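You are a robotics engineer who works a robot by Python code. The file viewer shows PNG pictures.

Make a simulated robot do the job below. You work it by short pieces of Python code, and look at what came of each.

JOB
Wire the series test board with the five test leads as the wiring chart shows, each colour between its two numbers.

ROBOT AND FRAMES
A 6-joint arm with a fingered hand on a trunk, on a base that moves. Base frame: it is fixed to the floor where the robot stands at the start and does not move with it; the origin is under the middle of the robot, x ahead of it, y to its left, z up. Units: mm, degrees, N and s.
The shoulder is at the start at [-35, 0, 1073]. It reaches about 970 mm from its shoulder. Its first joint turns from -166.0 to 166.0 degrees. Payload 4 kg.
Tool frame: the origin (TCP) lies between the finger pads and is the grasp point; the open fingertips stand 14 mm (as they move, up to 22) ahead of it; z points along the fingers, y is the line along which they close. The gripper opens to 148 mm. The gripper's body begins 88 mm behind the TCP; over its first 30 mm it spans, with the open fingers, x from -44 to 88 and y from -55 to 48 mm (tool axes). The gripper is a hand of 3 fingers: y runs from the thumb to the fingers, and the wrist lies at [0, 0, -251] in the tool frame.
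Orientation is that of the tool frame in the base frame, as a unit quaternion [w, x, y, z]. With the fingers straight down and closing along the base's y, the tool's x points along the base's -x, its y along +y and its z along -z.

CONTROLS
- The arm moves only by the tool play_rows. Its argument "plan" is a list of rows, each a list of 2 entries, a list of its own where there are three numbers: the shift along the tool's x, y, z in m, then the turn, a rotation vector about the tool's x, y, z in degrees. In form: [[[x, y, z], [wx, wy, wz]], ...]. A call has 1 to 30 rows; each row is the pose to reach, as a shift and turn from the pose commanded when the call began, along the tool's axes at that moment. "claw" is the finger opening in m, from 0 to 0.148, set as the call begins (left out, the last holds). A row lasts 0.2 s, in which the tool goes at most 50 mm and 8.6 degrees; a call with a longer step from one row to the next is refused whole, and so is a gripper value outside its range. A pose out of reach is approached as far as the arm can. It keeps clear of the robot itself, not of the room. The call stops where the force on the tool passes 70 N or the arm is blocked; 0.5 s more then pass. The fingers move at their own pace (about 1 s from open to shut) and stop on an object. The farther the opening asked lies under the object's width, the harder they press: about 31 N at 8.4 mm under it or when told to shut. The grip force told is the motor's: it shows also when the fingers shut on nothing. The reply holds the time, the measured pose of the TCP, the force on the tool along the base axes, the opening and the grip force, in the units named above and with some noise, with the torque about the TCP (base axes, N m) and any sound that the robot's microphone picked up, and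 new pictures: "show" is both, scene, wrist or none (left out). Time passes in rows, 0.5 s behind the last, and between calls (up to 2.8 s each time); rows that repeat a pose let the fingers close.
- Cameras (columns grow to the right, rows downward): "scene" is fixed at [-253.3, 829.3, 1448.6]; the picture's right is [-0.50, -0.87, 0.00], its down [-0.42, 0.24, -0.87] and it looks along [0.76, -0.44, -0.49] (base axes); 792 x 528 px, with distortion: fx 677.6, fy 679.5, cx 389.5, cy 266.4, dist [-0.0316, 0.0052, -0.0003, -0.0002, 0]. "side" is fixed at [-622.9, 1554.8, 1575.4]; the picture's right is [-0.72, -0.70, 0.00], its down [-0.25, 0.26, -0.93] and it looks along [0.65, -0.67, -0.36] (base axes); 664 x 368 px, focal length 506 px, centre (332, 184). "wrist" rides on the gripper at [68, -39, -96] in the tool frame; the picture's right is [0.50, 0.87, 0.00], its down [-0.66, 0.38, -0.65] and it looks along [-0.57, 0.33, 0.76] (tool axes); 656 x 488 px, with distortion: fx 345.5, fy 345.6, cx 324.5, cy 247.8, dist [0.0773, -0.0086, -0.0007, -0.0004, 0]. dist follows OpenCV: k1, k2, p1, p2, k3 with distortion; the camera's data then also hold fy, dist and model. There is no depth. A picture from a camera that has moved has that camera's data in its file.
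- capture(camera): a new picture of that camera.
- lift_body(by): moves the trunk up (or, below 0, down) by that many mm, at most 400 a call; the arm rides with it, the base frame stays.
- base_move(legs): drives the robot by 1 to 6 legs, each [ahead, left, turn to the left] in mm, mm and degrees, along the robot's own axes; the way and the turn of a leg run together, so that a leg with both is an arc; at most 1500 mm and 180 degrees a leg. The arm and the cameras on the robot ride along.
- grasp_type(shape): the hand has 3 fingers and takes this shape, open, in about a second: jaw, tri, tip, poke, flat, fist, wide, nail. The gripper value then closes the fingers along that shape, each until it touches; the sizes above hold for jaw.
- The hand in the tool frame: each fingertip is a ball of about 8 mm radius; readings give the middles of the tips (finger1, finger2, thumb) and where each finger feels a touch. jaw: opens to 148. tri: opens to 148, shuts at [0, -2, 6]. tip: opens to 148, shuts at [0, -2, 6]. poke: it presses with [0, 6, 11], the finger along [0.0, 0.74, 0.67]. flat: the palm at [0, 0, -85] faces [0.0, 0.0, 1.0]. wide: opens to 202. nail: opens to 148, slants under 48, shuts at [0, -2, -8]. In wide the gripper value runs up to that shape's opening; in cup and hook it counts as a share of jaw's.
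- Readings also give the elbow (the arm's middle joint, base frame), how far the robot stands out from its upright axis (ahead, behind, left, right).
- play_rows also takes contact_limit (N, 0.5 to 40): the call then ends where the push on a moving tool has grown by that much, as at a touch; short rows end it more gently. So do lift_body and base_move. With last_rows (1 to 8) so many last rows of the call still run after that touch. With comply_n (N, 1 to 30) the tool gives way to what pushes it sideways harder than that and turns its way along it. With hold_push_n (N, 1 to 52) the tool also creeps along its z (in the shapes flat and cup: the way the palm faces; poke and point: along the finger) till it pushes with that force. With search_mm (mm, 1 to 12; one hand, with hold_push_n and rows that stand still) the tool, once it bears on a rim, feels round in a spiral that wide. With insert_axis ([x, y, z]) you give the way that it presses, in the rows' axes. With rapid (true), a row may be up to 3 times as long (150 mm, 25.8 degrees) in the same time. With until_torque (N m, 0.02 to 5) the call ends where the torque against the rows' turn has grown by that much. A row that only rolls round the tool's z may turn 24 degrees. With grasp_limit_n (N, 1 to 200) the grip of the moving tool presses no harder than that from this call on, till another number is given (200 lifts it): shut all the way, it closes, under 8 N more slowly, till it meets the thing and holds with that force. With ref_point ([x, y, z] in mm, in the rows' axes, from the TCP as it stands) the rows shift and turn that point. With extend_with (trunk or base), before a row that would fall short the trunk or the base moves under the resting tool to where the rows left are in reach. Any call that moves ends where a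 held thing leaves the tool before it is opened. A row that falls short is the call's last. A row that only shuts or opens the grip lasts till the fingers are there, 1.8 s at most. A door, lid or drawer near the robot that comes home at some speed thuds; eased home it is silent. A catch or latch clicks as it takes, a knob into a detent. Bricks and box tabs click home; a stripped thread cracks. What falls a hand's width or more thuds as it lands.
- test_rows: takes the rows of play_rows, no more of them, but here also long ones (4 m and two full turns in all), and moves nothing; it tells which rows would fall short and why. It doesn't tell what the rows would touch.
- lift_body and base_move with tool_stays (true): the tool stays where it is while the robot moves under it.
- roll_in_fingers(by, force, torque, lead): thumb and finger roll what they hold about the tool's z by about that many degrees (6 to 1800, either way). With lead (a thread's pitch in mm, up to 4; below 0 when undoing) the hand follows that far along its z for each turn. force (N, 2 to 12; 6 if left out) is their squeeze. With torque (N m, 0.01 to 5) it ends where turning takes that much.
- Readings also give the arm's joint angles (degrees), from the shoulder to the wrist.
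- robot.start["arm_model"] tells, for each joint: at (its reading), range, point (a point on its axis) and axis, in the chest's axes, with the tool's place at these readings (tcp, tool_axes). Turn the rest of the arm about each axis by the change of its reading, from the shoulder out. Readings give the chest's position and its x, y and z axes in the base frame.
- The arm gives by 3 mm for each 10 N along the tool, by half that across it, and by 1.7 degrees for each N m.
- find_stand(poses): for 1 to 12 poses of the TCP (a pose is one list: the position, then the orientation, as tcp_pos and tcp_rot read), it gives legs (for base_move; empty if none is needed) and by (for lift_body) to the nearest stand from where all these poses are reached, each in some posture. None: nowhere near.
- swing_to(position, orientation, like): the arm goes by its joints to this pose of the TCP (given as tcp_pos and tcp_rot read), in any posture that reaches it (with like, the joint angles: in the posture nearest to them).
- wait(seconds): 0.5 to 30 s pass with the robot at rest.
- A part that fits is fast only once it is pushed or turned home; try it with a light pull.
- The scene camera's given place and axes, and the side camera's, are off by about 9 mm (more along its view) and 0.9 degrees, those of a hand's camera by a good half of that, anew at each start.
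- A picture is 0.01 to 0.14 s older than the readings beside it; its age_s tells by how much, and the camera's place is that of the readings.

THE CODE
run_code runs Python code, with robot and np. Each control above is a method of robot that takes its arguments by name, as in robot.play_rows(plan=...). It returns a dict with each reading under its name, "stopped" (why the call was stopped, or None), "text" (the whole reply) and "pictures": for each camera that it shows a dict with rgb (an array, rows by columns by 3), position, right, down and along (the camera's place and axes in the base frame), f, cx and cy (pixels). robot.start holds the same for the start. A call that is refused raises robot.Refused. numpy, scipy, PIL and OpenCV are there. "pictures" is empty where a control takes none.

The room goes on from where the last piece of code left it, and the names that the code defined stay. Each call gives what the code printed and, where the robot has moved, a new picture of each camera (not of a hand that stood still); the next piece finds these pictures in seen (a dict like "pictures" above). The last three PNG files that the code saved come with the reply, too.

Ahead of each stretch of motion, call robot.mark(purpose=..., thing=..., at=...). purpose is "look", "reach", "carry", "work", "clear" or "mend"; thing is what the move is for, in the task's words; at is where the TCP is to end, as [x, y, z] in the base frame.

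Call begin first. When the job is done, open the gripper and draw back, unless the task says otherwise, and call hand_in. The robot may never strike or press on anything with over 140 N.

Request:
begin()

```text
The code runs in /workdir/runs/start0.
time: 0.0
tcp_pos: [343.9, -35.2, 1086.6]
tcp_rot: [-0.001, 0.0, 1.0, 0.0]
ft_force: [0.1, 0.6, 0.6]
wrist_torque: [0.02, 0.02, 0.0]
width: 148.2
grip_force: 0.1
shape: jaw
fingertips: [[70.7, 40.7, 6.2], [-71.1, 41.0, 5.9], [-0.5, -82.2, 5.9]]
joint angles: [6.1, -7.8, 0.0, 112.6, 1.1, 65.6, -96.5]
elbow: [14.7, 1.4, 1447.5]
trunk travel left (down, up): [-225.0, 92.0]
robot x, y, heading: [-1.1, -4.2, -0.2]
stands out: [426.0, 302.0, 343.0, 260.0]
chest position: [-64.1, -0.5, 1076.9]
chest axes: [[0.9857, 0.0, -0.1686], [0.0, 1.0, 0.0], [0.1686, 0.0, 0.9857]]
at 0 s; pictures: scene, wrist, side
```

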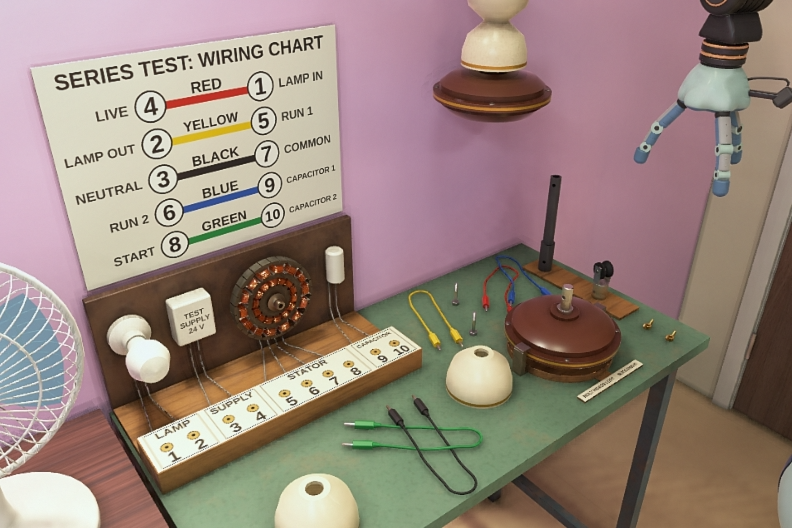

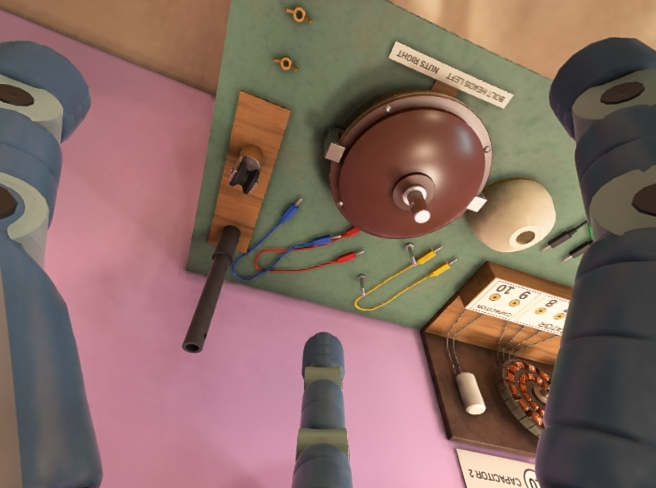

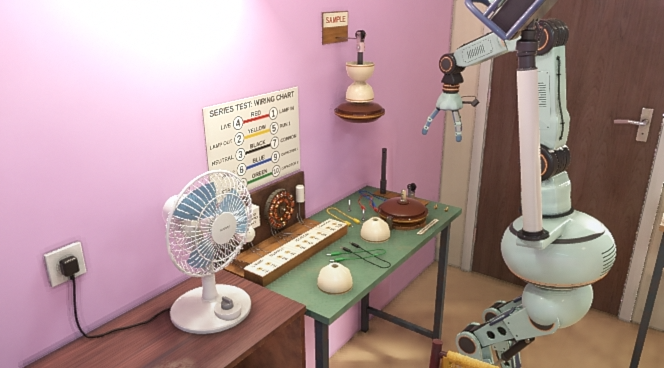

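```python
import numpy as np, cv2, json
from PIL import Image
s=robot.start
print(s.keys())
for k,v in s.items():
    if k not in('pictures','text'): print(k,v)
for c,p in s['pictures'].items():
    print(c,{k:v for k,v in p.items() if k!='rgb'})
def crop(p,x0,y0,x1,y1,sc,name):
    im=Image.fromarray(p['rgb'][y0:y1,x0:x1]).resize(((x1-x0)*sc,(y1-y0)*sc),Image.LANCZOS); im.save(name)
crop(s['pictures']['scene'],100,230,660,528,3,'a.png')
crop(s['pictures']['wrist'],170,130,610,400,3,'b.png')
```

```text
dict_keys(['stopped', 'text', 'time', 'tcp_pos', 'tcp_rot', 'ft_force', 'wrist_torque', 'width', 'grip_force', 'shape', 'fingertips', 'joint angles', 'elbow', 'trunk travel left (down, up)', 'robot x, y, heading', 'stands out', 'chest position', 'chest axes', 'pictures', 'arm_model'])
stopped None
time 0.0
tcp_pos [343.9, -35.2, 1086.6]
tcp_rot [-0.001, 0.0, 1.0, 0.0]
ft_force [0.1, 0.6, 0.6]
wrist_torque [0.02, 0.02, 0.0]
width 148.2
grip_force 0.1
shape jaw
fingertips [[70.7, 40.7, 6.2], [-71.1, 41.0, 5.9], [-0.5, -82.2, 5.9]]
joint angles [6.1, -7.8, 0.0, 112.6, 1.1, 65.6, -96.5]
elbow [14.7, 1.4, 1447.5]
trunk travel left (down, up) [-225.0, 92.0]
robot x, y, heading [-1.1, -4.2, -0.2]
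stands out [426.0, 302.0, 343.0, 260.0]
chest position [-64.1, -0.5, 1076.9]
chest axes [[0.9857, 0.0, -0.1686], [0.0, 1.0, 0.0], [0.1686, 0.0, 0.9857]]
arm_model {'at': [6.11, -7.84, 0.0, 112.63, 1.13, 65.57, -96.49], 'range': [[-164.0, 164.0], [-84.0, 118.0], [0.0, 0.0], [2.0, 147.0], [-164.0, 164.0], [-115.0, 115.0], [-172.0, 172.0]], 'point': [[30.0, 0.0, -167.5], [30.0, 0.0, 0.0], [14.8, 1.6, 111.3], [16.7, 1.4, 376.1], [132.6, -11.0, 384.6], [358.6, -35.2, 324.6], [370.4, -35.2, 255.6]], 'axis': [[0.0, 0.0, -1.0], [0.1064, 0.9943, 0.0], [0.0, 0.0, 0.0], [0.1064, 0.9943, 0.0], [0.9614, -0.1029, -0.2553], [0.1114, 0.9936, 0.019], [0.1685, 0.0, -0.9857]], 'slides': [False, False, False, False, False, False, False], 'tcp': [400.8, -35.2, 77.5], 'tool_axes': [[-0.9857, 0.0, -0.1685], [0.0, 1.0, 0.0], [0.1685, 0.0, -0.9857]]}
scene {'position': array([-253.3,  829.3, 1448.6]), 'right': array([-0.4982, -0.867 ,  0.    ]), 'down': array([-0.4225,  0.2428, -0.8733]), 'along': array([ 0.7572, -0.4351, -0.4872]), 'f': 677.6, 'cx': 389.5, 'cy': 266.4, 'fy': 679.5, 'dist': array([-0.0316,  0.0052, -0.0003, -0.0002,  0.    ]), 'model': 'radial', 'age_s': 0.057}
wrist {'position': array([ 274.6,  -74.6, 1181.9]), 'right': array([-5.008e-01,  8.655e-01,  4.000e-04]), 'down': array([0.6553, 0.3788, 0.6536]), 'along': array([ 0.5655,  0.3276, -0.7569]), 'f': 345.5, 'cx': 324.5, 'cy': 247.8, 'fy': 345.6, 'dist': array([ 0.0773, -0.0086, -0.0007, -0.0004,  0.    ]), 'model': 'radial', 'age_s': 0.027}
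side {'position': array([-622.9, 1554.8, 1575.4]), 'right': array([-0.7164, -0.6977,  0.    ]), 'down': array([-0.2524,  0.2592, -0.9322]), 'along': array([ 0.6504, -0.6679, -0.3618]), 'f': 505.5, 'cx': 332.0, 'cy': 184.0, 'age_s': 0.072}
at 0 s; pictures: a.png, b.png
```

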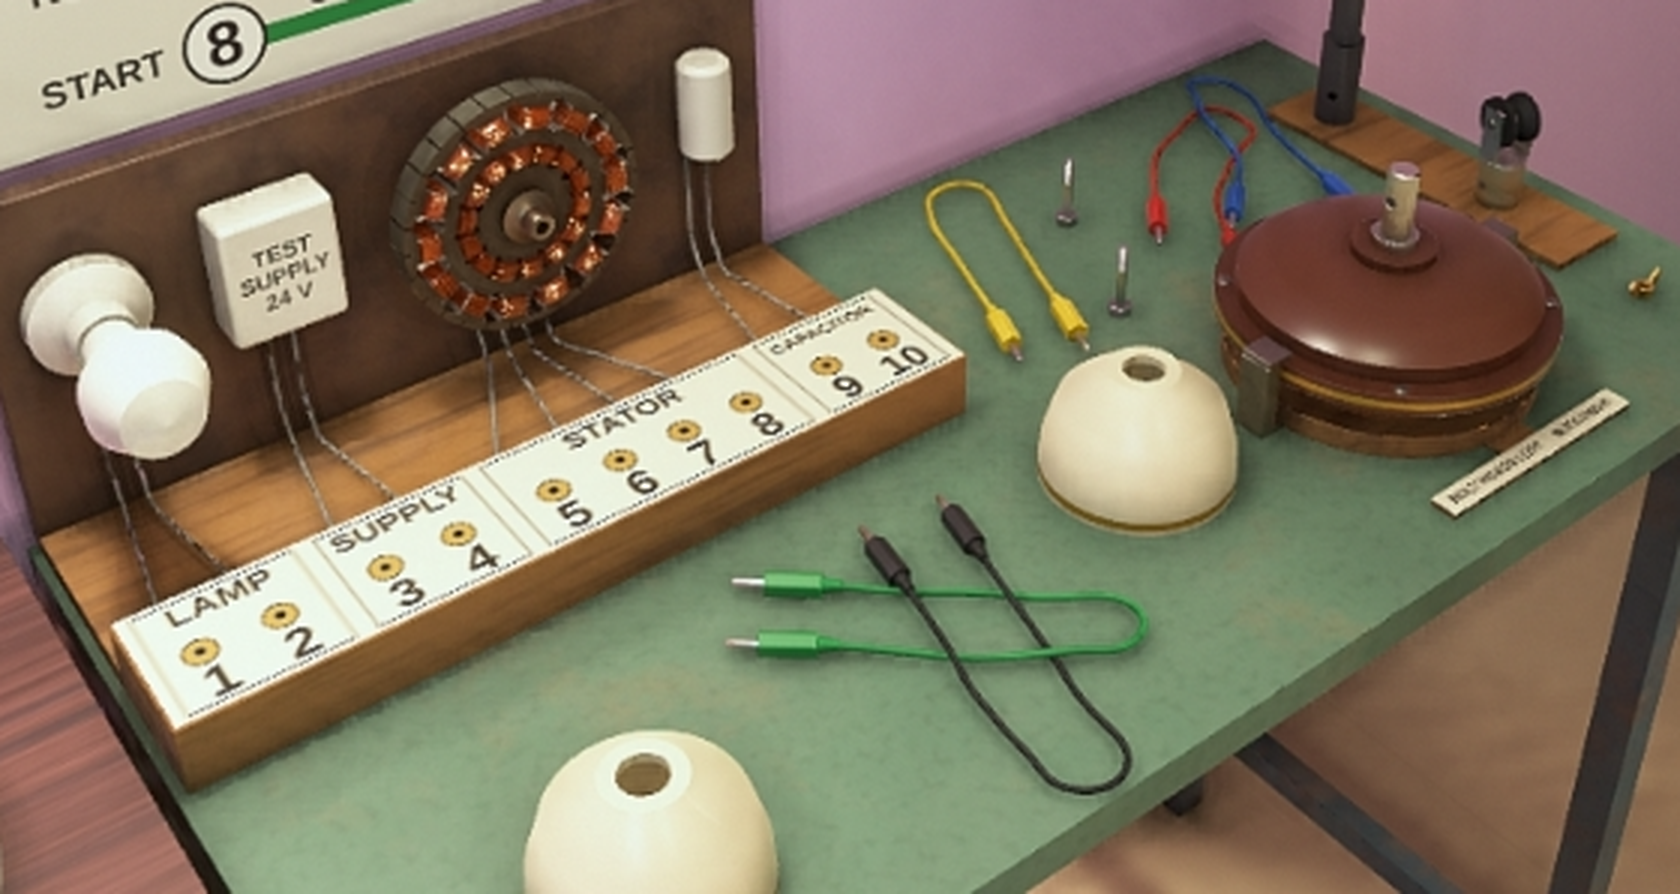

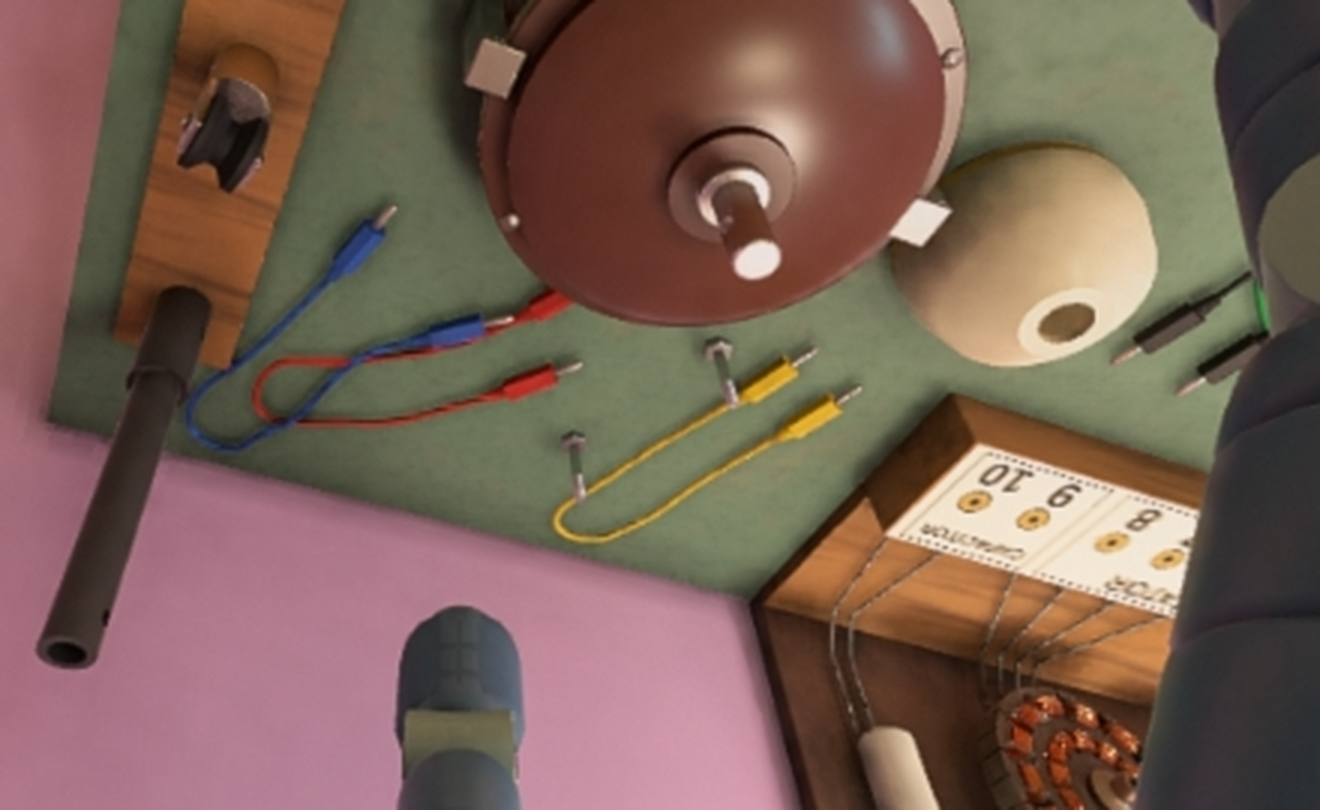

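```python
from scipy.spatial.transform import Rotation as Rot
from scipy.optimize import least_squares
np.set_printoptions(precision=2,suppress=True,linewidth=160)
def KD(p):
    K=np.array([[p['f'],0,p['cx']],[0,p.get('fy',p['f']),p['cy']],[0,0,1.]])
    return K,np.array(p.get('dist',np.zeros(5)),float)
def CR(p):
    M=np.array([p['right'],p['down'],p['along']],float).T
    u,_,vt=np.linalg.svd(M); return u@vt
def ray(p,uv):
    K,D=KD(p)
    n=cv2.undistortPointsIter(np.array([[uv]],float),K,D,None,None,(3,100,1e-9))[0,0]
    d=CR(p)@np.array([n[0],n[1],1]); return np.array(p['position'],float),d/np.linalg.norm(d)
def proj(p,X):
    K,D=KD(p); X=np.atleast_2d(np.array(X,float))
    Xc=(X-np.array(p['position']))@CR(p)
    uv,_=cv2.projectPoints(Xc,np.zeros(3),np.zeros(3),K,D); return uv[:,0,:].squeeze()
def onz(p,uv,z):
    o,d=ray(p,uv); return o+d*(z-o[2])/d[2]
def tri(*obs):
    A=np.zeros((3,3));b=np.zeros(3);rs=[ray(p,uv) for p,uv in obs]
    for o,d in rs:
        M=np.eye(3)-np.outer(d,d);A+=M;b+=M@o
    X=np.linalg.solve(A,b)
    return X,[round(float(np.linalg.norm(np.cross(X-o,d))),1) for o,d in rs]
def avg(cam,n=6):
    ps=[robot.capture(camera=cam)['pictures'][cam] for i in range(n)]
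    p=dict(ps[-1]); p['rgb']=np.mean([q['rgb'].astype(float) for q in ps],0).round().astype(np.uint8)
    for k in('position','right','down','along'): p[k]=np.mean([q[k] for q in ps],0)
    return p
from PIL import ImageDraw
def zoom(p,x0,y0,x1,y1,sc,name,pts=None,step=20,gain=1.0):
    a=p['rgb'][y0:y1,x0:x1]
    if gain!=1: a=(255*(a/255.)**(1/gain)).astype(np.uint8)
    im=Image.fromarray(a).resize(((x1-x0)*sc,(y1-y0)*sc),Image.BICUBIC)
    d=ImageDraw.Draw(im)
    for x in range((x0+step-1)//step*step,x1,step):
        X=(x-x0+.5)*sc; d.line([X,0,X,8],fill='white'); d.text((X+2,8),str(x),fill='white')
    for y in range((y0+step-1)//step*step,y1,step):
        Y=(y-y0+.5)*sc; d.line([0,Y,8,Y],fill='white'); d.text((10,Y-5),str(y),fill='white')
    if pts is not None:
        for u,v in np.atleast_2d(pts):
            X=(u-x0+.5)*sc;Y=(v-y0+.5)*sc
            d.line([X-5,Y,X+5,Y],fill='cyan');d.line([X,Y-5,X,Y+5],fill='cyan')
    im.save(name)
S0=avg('scene');W0=avg('wrist');D0=avg('side')
def sa(x,y): return (100+x/3-.5,230+y/3-.5)
def wb(x,y): return (170+x/3-.5,130+y/3-.5)
prs={'s10':((884,340),(975,502)),'s9':((826,365),(1033,518)),'s8':((746,402),(1113,541)),'s7':((684,430),(1169,558)),
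'ytip1':((1020,360),(860,389)),'ytip2':((1087,349),(816,350)),'rtip':((1160,243),(580,366)),'k1':((862,527),(1178,393)),'k2':((940,496),(1113,362)),
'tablecorner':((1268,40),(47,420)),'bolt1':((1067,218),(574,440)),'bolt2':((1119,310),(718,349)),'shaft':((1403,168),(757,258)),'dome':((1143,368),(1066,322)),'platecorner':((966,355),(978,443)),'platec2':((876,290),(886,535))}
for k,(a,b) in prs.items(): print(k,*tri((S0,sa(*a)),(W0,wb(*b))))
zoom(D0,160,100,480,340,5,'a.png')
zoom(S0,20,10,380,300,3,'b.png')
```

```text
s10 [512.28 378.1  808.41] [4.3, 4.3]
s9 [507.32 415.75 807.9 ] [5.2, 5.2]
s8 [499.01 466.92 808.33] [5.5, 5.5]
s7 [493.65 504.42 808.43] [5.6, 5.6]
ytip1 [499.38 297.8  774.64] [4.1, 4.1]
ytip2 [490.1  259.01 774.32] [3.7, 3.7]
rtip [557.54 158.51 775.78] [2.5, 2.5]
k1 [421.77 442.31 773.44] [5.2, 5.2]
k2 [423.4  395.97 773.11] [4.9, 4.9]
tablecorner [733.49 -70.53 776.97] [2.4, 2.4]
bolt1 [609.63 189.71 772.99] [4.4, 4.4]
bolt2 [516.53 217.64 770.7 ] [3.6, 3.6]
shaft [408.25 117.79 892.19] [4.3, 4.3]
dome [397.03 292.78 832.09] [4.8, 4.8]
platecorner [480.36 346.09 807.16] [4.3, 4.3]
platec2 [556.05 358.06 808.23] [4.0, 4.0]
at 0 s; pictures: a.png, b.png
```

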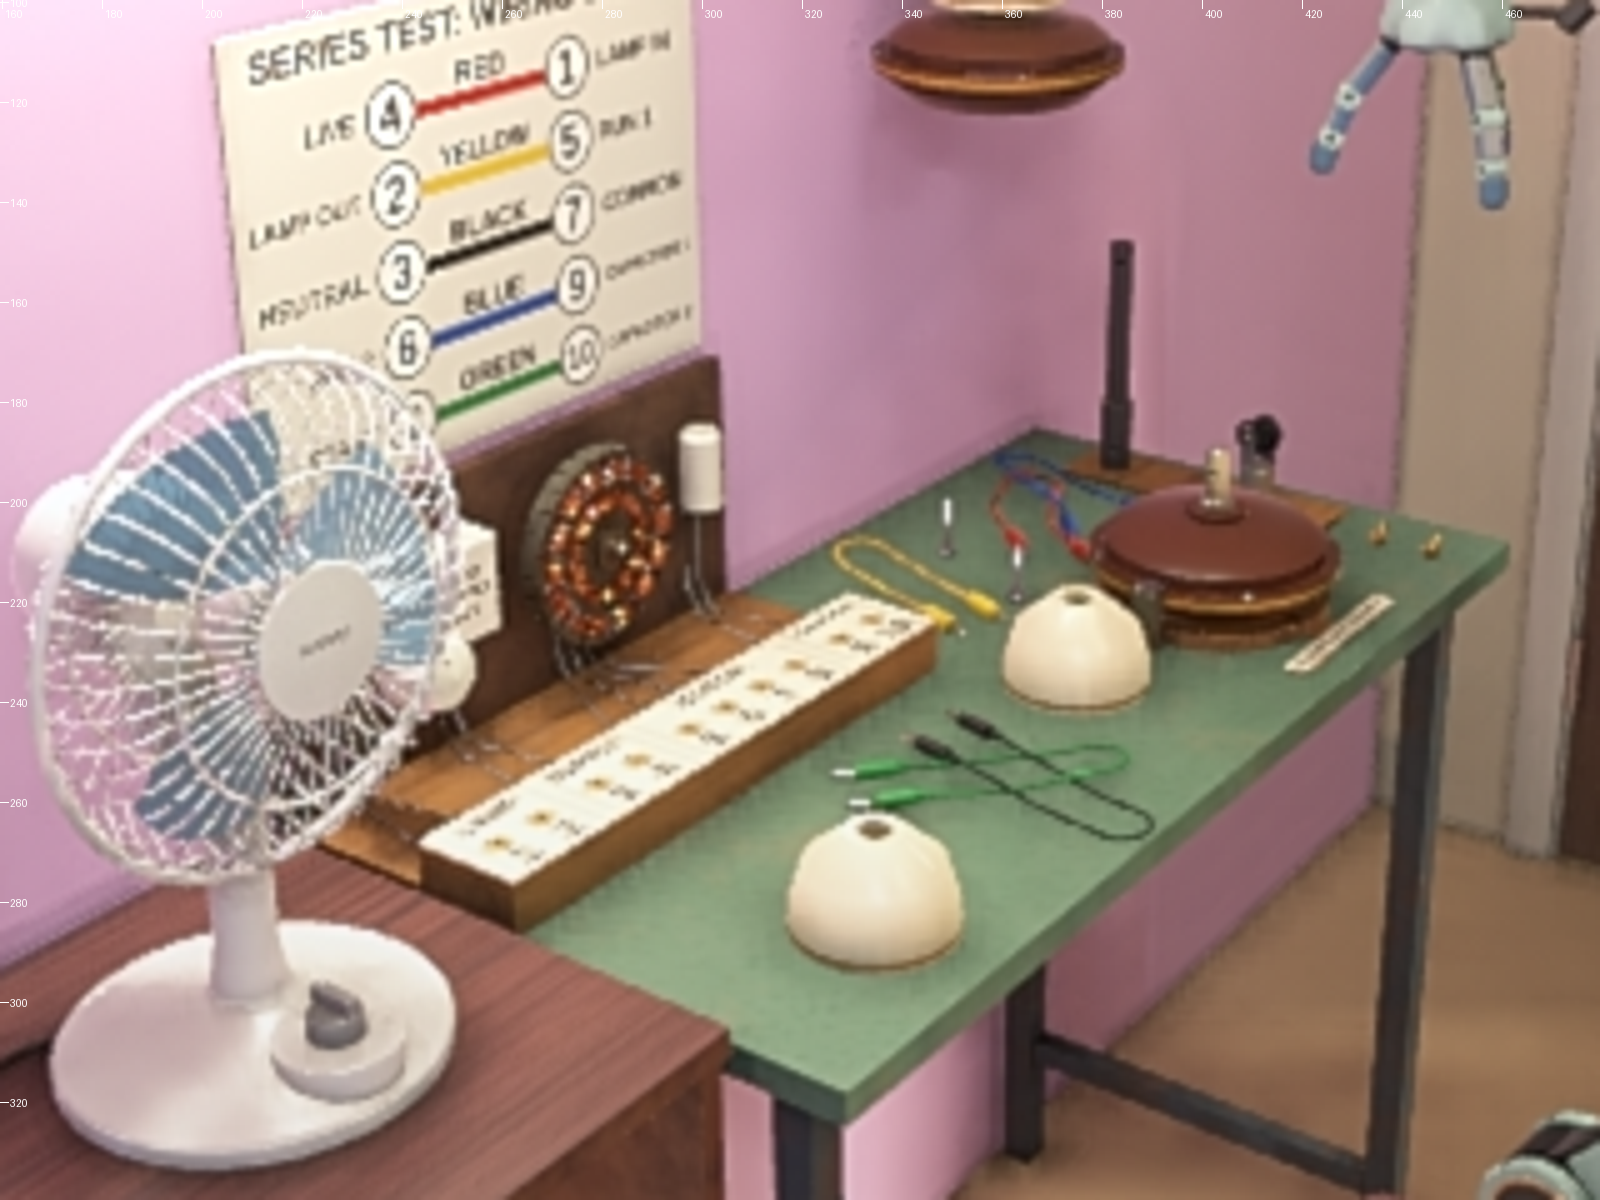

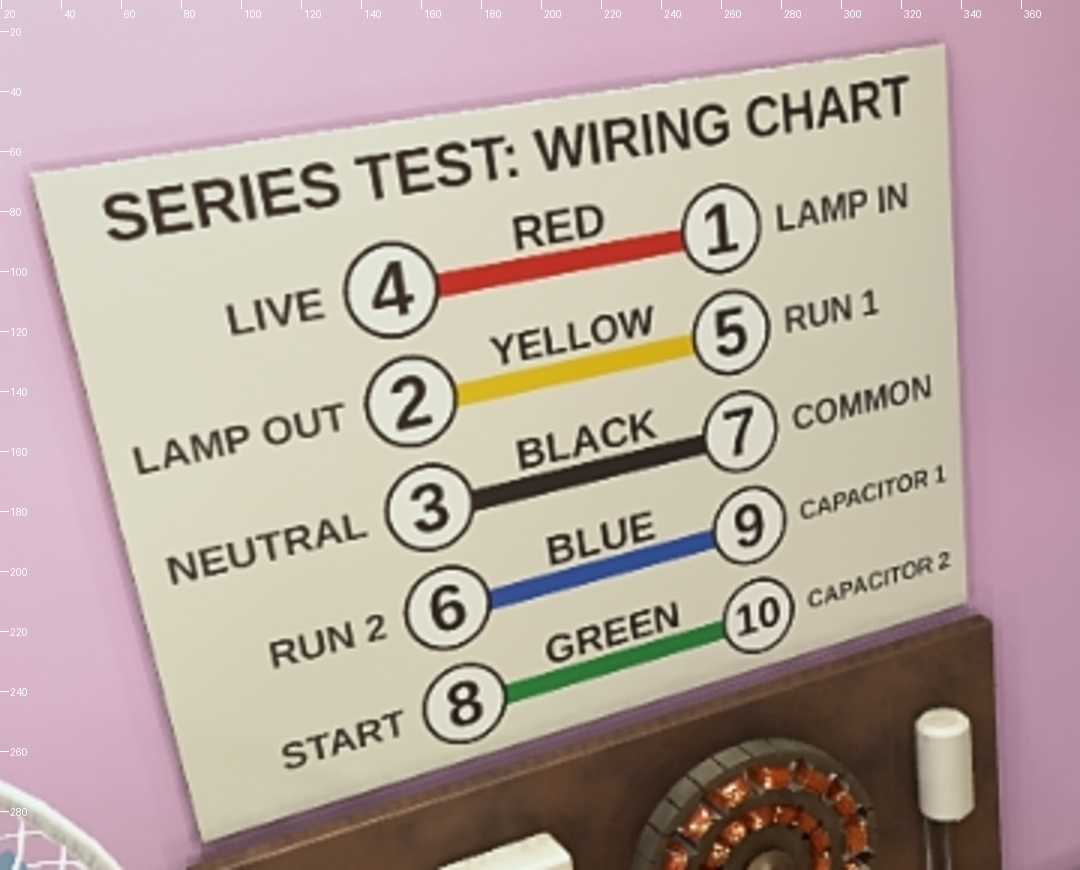

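```python
def ortho(p,z,xr,yr,sc,name,step=50,pts=None,gain=1.0):
    # image up = +x, left = +y
    xs=np.arange(xr[1],xr[0],-1/sc); ys=np.arange(yr[1],yr[0],-1/sc)
    Y,X=np.meshgrid(ys,xs); P=np.stack([X,Y,np.full_like(X,z)],-1).reshape(-1,3)
    K,D=KD(p); Xc=(P-np.array(p['position']))@CR(p)
    x=Xc[:,0]/Xc[:,2];y=Xc[:,1]/Xc[:,2];r2=x*x+y*y
    rad=1+D[0]*r2+D[1]*r2**2
    xd=x*rad+2*D[2]*x*y+D[3]*(r2+2*x*x); yd=y*rad+D[2]*(r2+2*y*y)+2*D[3]*x*y
    u=K[0,0]*xd+K[0,2];v=K[1,1]*yd+K[1,2]
    bad=(Xc[:,2]<=0)|(r2>3); u[bad]=-9
    a=cv2.remap(p['rgb'],u.reshape(X.shape).astype('f4'),v.reshape(X.shape).astype('f4'),cv2.INTER_CUBIC)
    if gain!=1: a=(255*(a/255.)**(1/gain)).astype(np.uint8)
    im=Image.fromarray(a);d=ImageDraw.Draw(im)
    for xx in range(int(np.ceil(xr[0]/step))*step,int(xr[1]),step):
        V=(xr[1]-xx)*sc; d.line([0,V,10,V],fill='white'); d.text((12,V-5),'x%d'%xx,fill='white')
        for yy in range(int(np.ceil(yr[0]/step))*step,int(yr[1]),step):
            U=(yr[1]-yy)*sc; d.ellipse([U-1,V-1,U+1,V+1],fill='magenta')
    for yy in range(int(np.ceil(yr[0]/step))*step,int(yr[1]),step):
        U=(yr[1]-yy)*sc; d.line([U,0,U,10],fill='white'); d.text((U-10,12),'y%d'%yy,fill='white')
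    if pts is not None:
        for q in np.atleast_2d(pts):
            U=(yr[1]-q[1])*sc;V=(xr[1]-q[0])*sc
            d.line([U-5,V,U+5,V],fill='cyan');d.line([U,V-5,U,V+5],fill='cyan')
    if name: im.save(name)
    return im
ortho(S0,775,(150,800),(-150,900),1.5,'a.png')
ortho(W0,775,(150,800),(-150,600),2,'b.png')
socs_px=[(200,651),(280,614),(385,567),(457,534),(553,489),(620,459),(684,430),(746,402),(826,365),(884,340)]
for i,q in enumerate(socs_px): print(i+1,onz(S0,sa(*q),808))
```

```text
1 [467.05 755.43 808.  ]
2 [472.64 718.19 808.  ]
3 [479.3  667.13 808.  ]
4 [484.59 630.23 808.  ]
5 [492.66 578.34 808.  ]
6 [497.55 540.76 808.  ]
7 [502.64 503.34 808.  ]
8 [507.68 465.7  808.  ]
9 [515.14 414.57 808.  ]
10 [519.34 376.63 808.  ]
at 0 s; pictures: a.png, b.png
```

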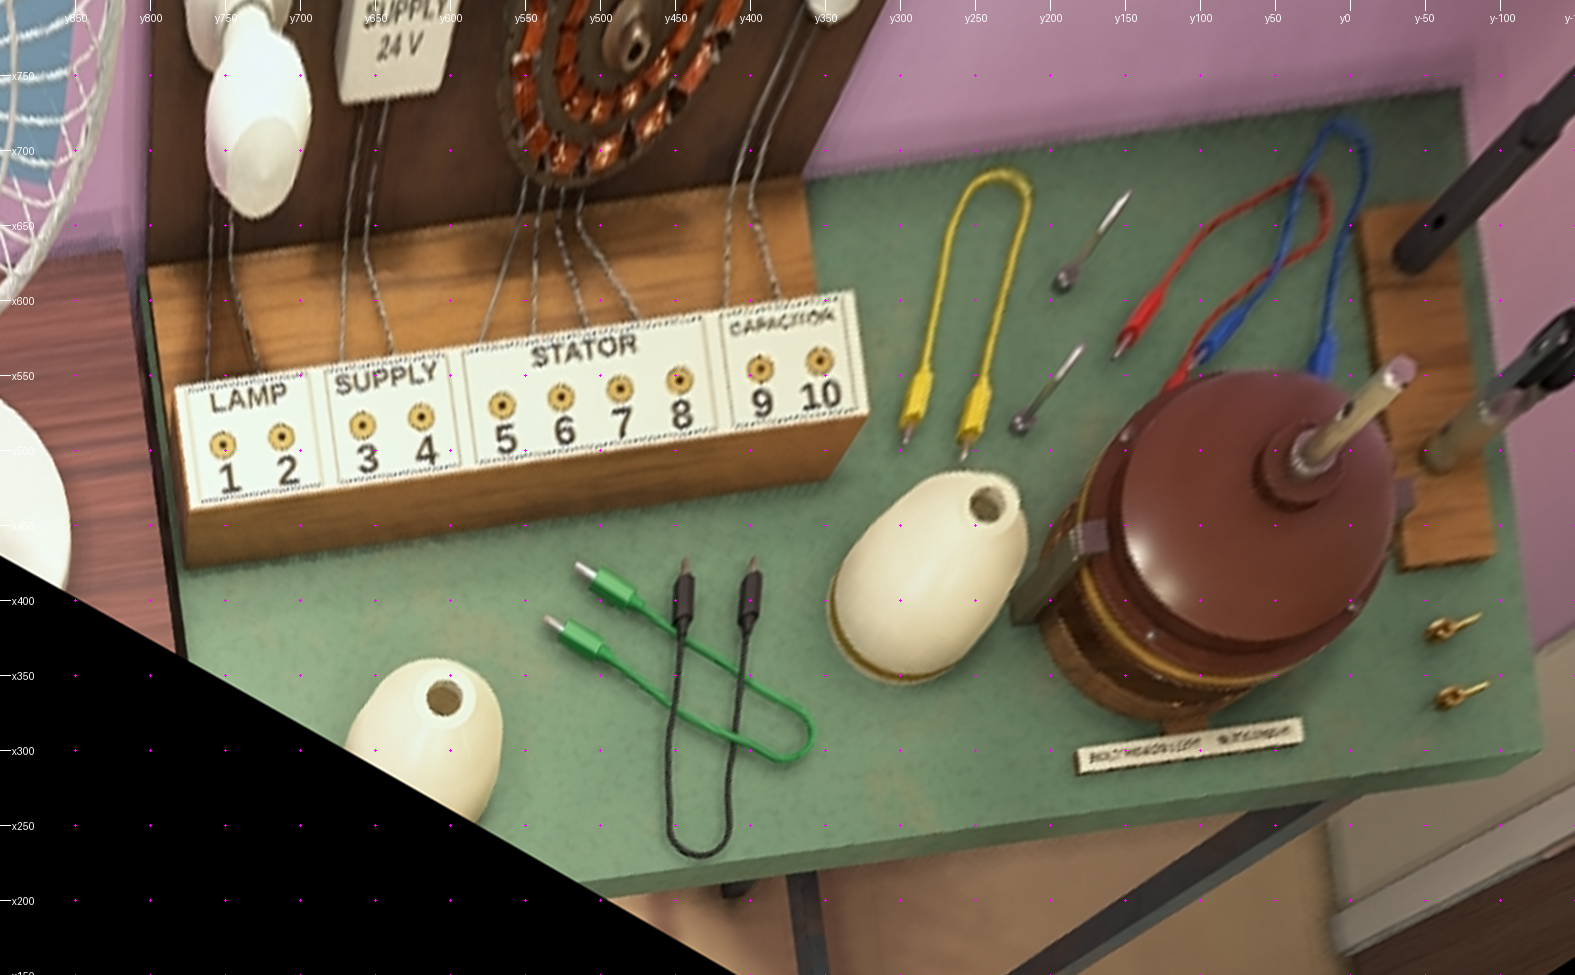

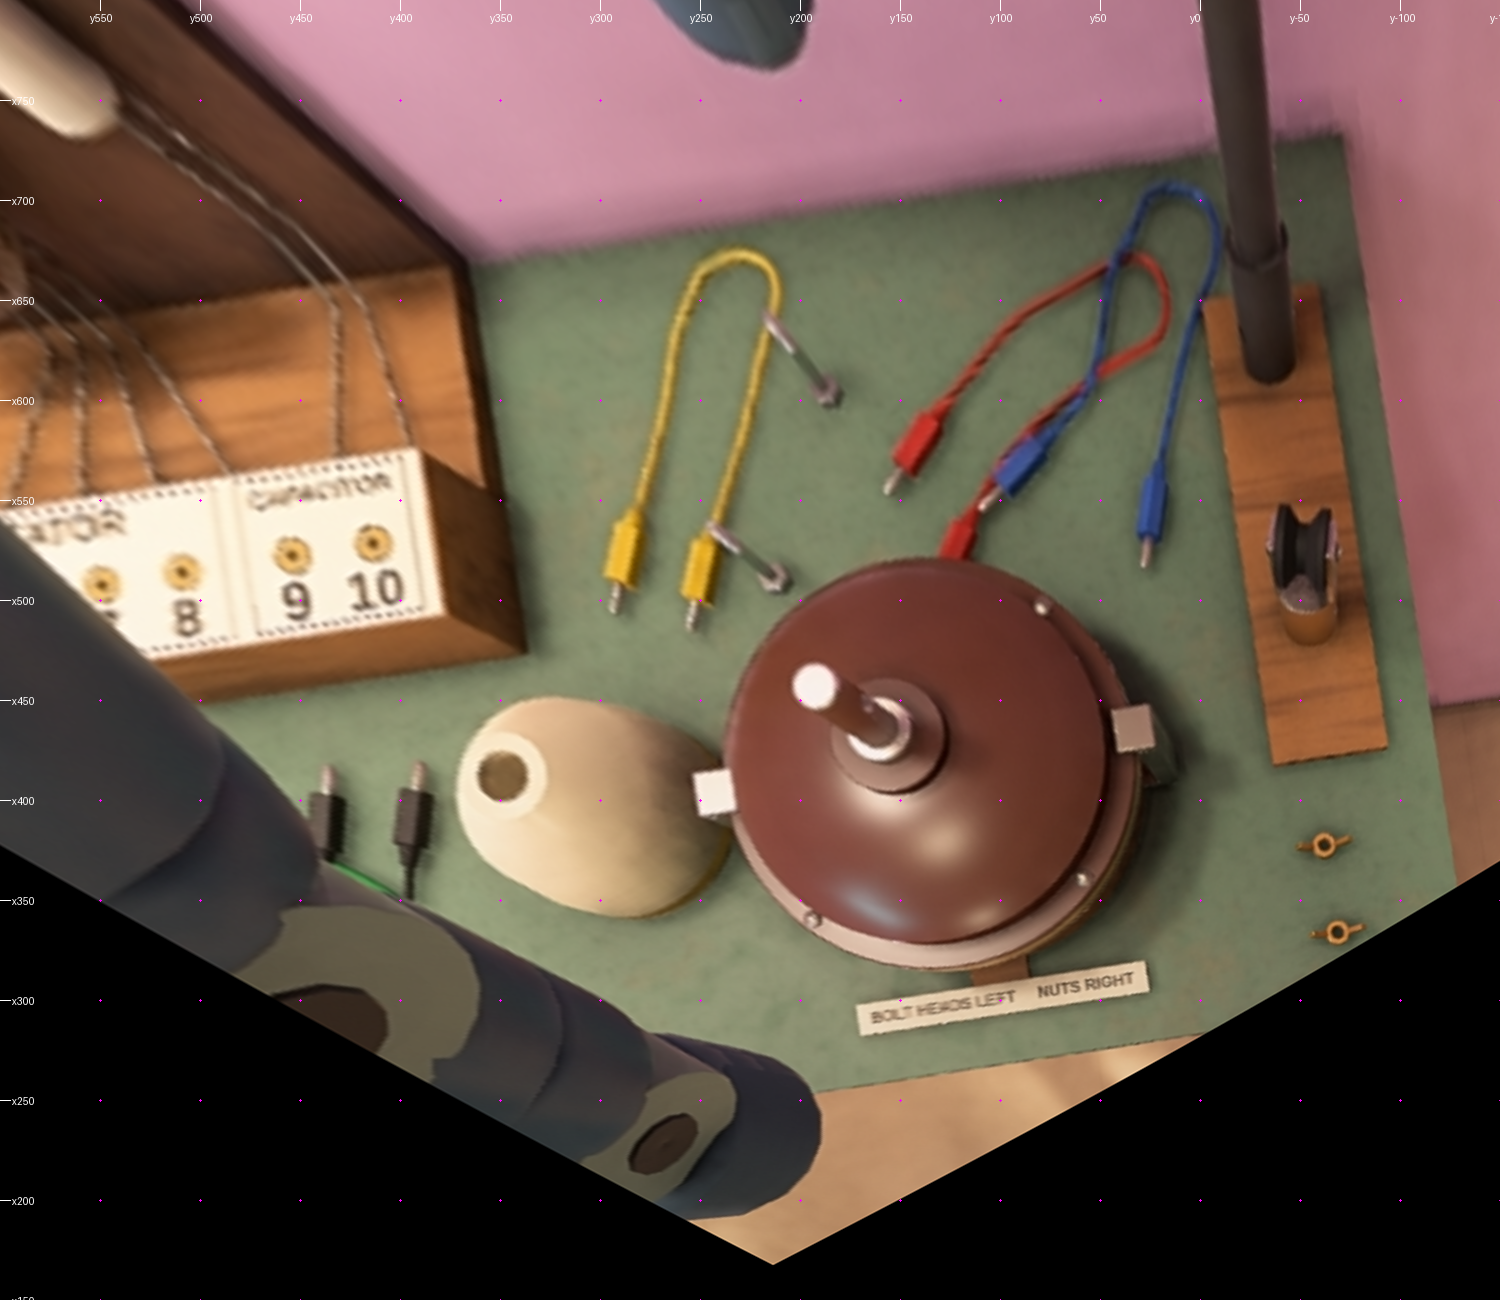

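```python
zoom(D0,290,0,664,368,4,'a.png')
zoom(S0,400,0,792,260,4,'b.png')
zoom(S0,70,200,440,500,4,'c.png')
```

```text
at 0 s; pictures: a.png, b.png, c.png
```

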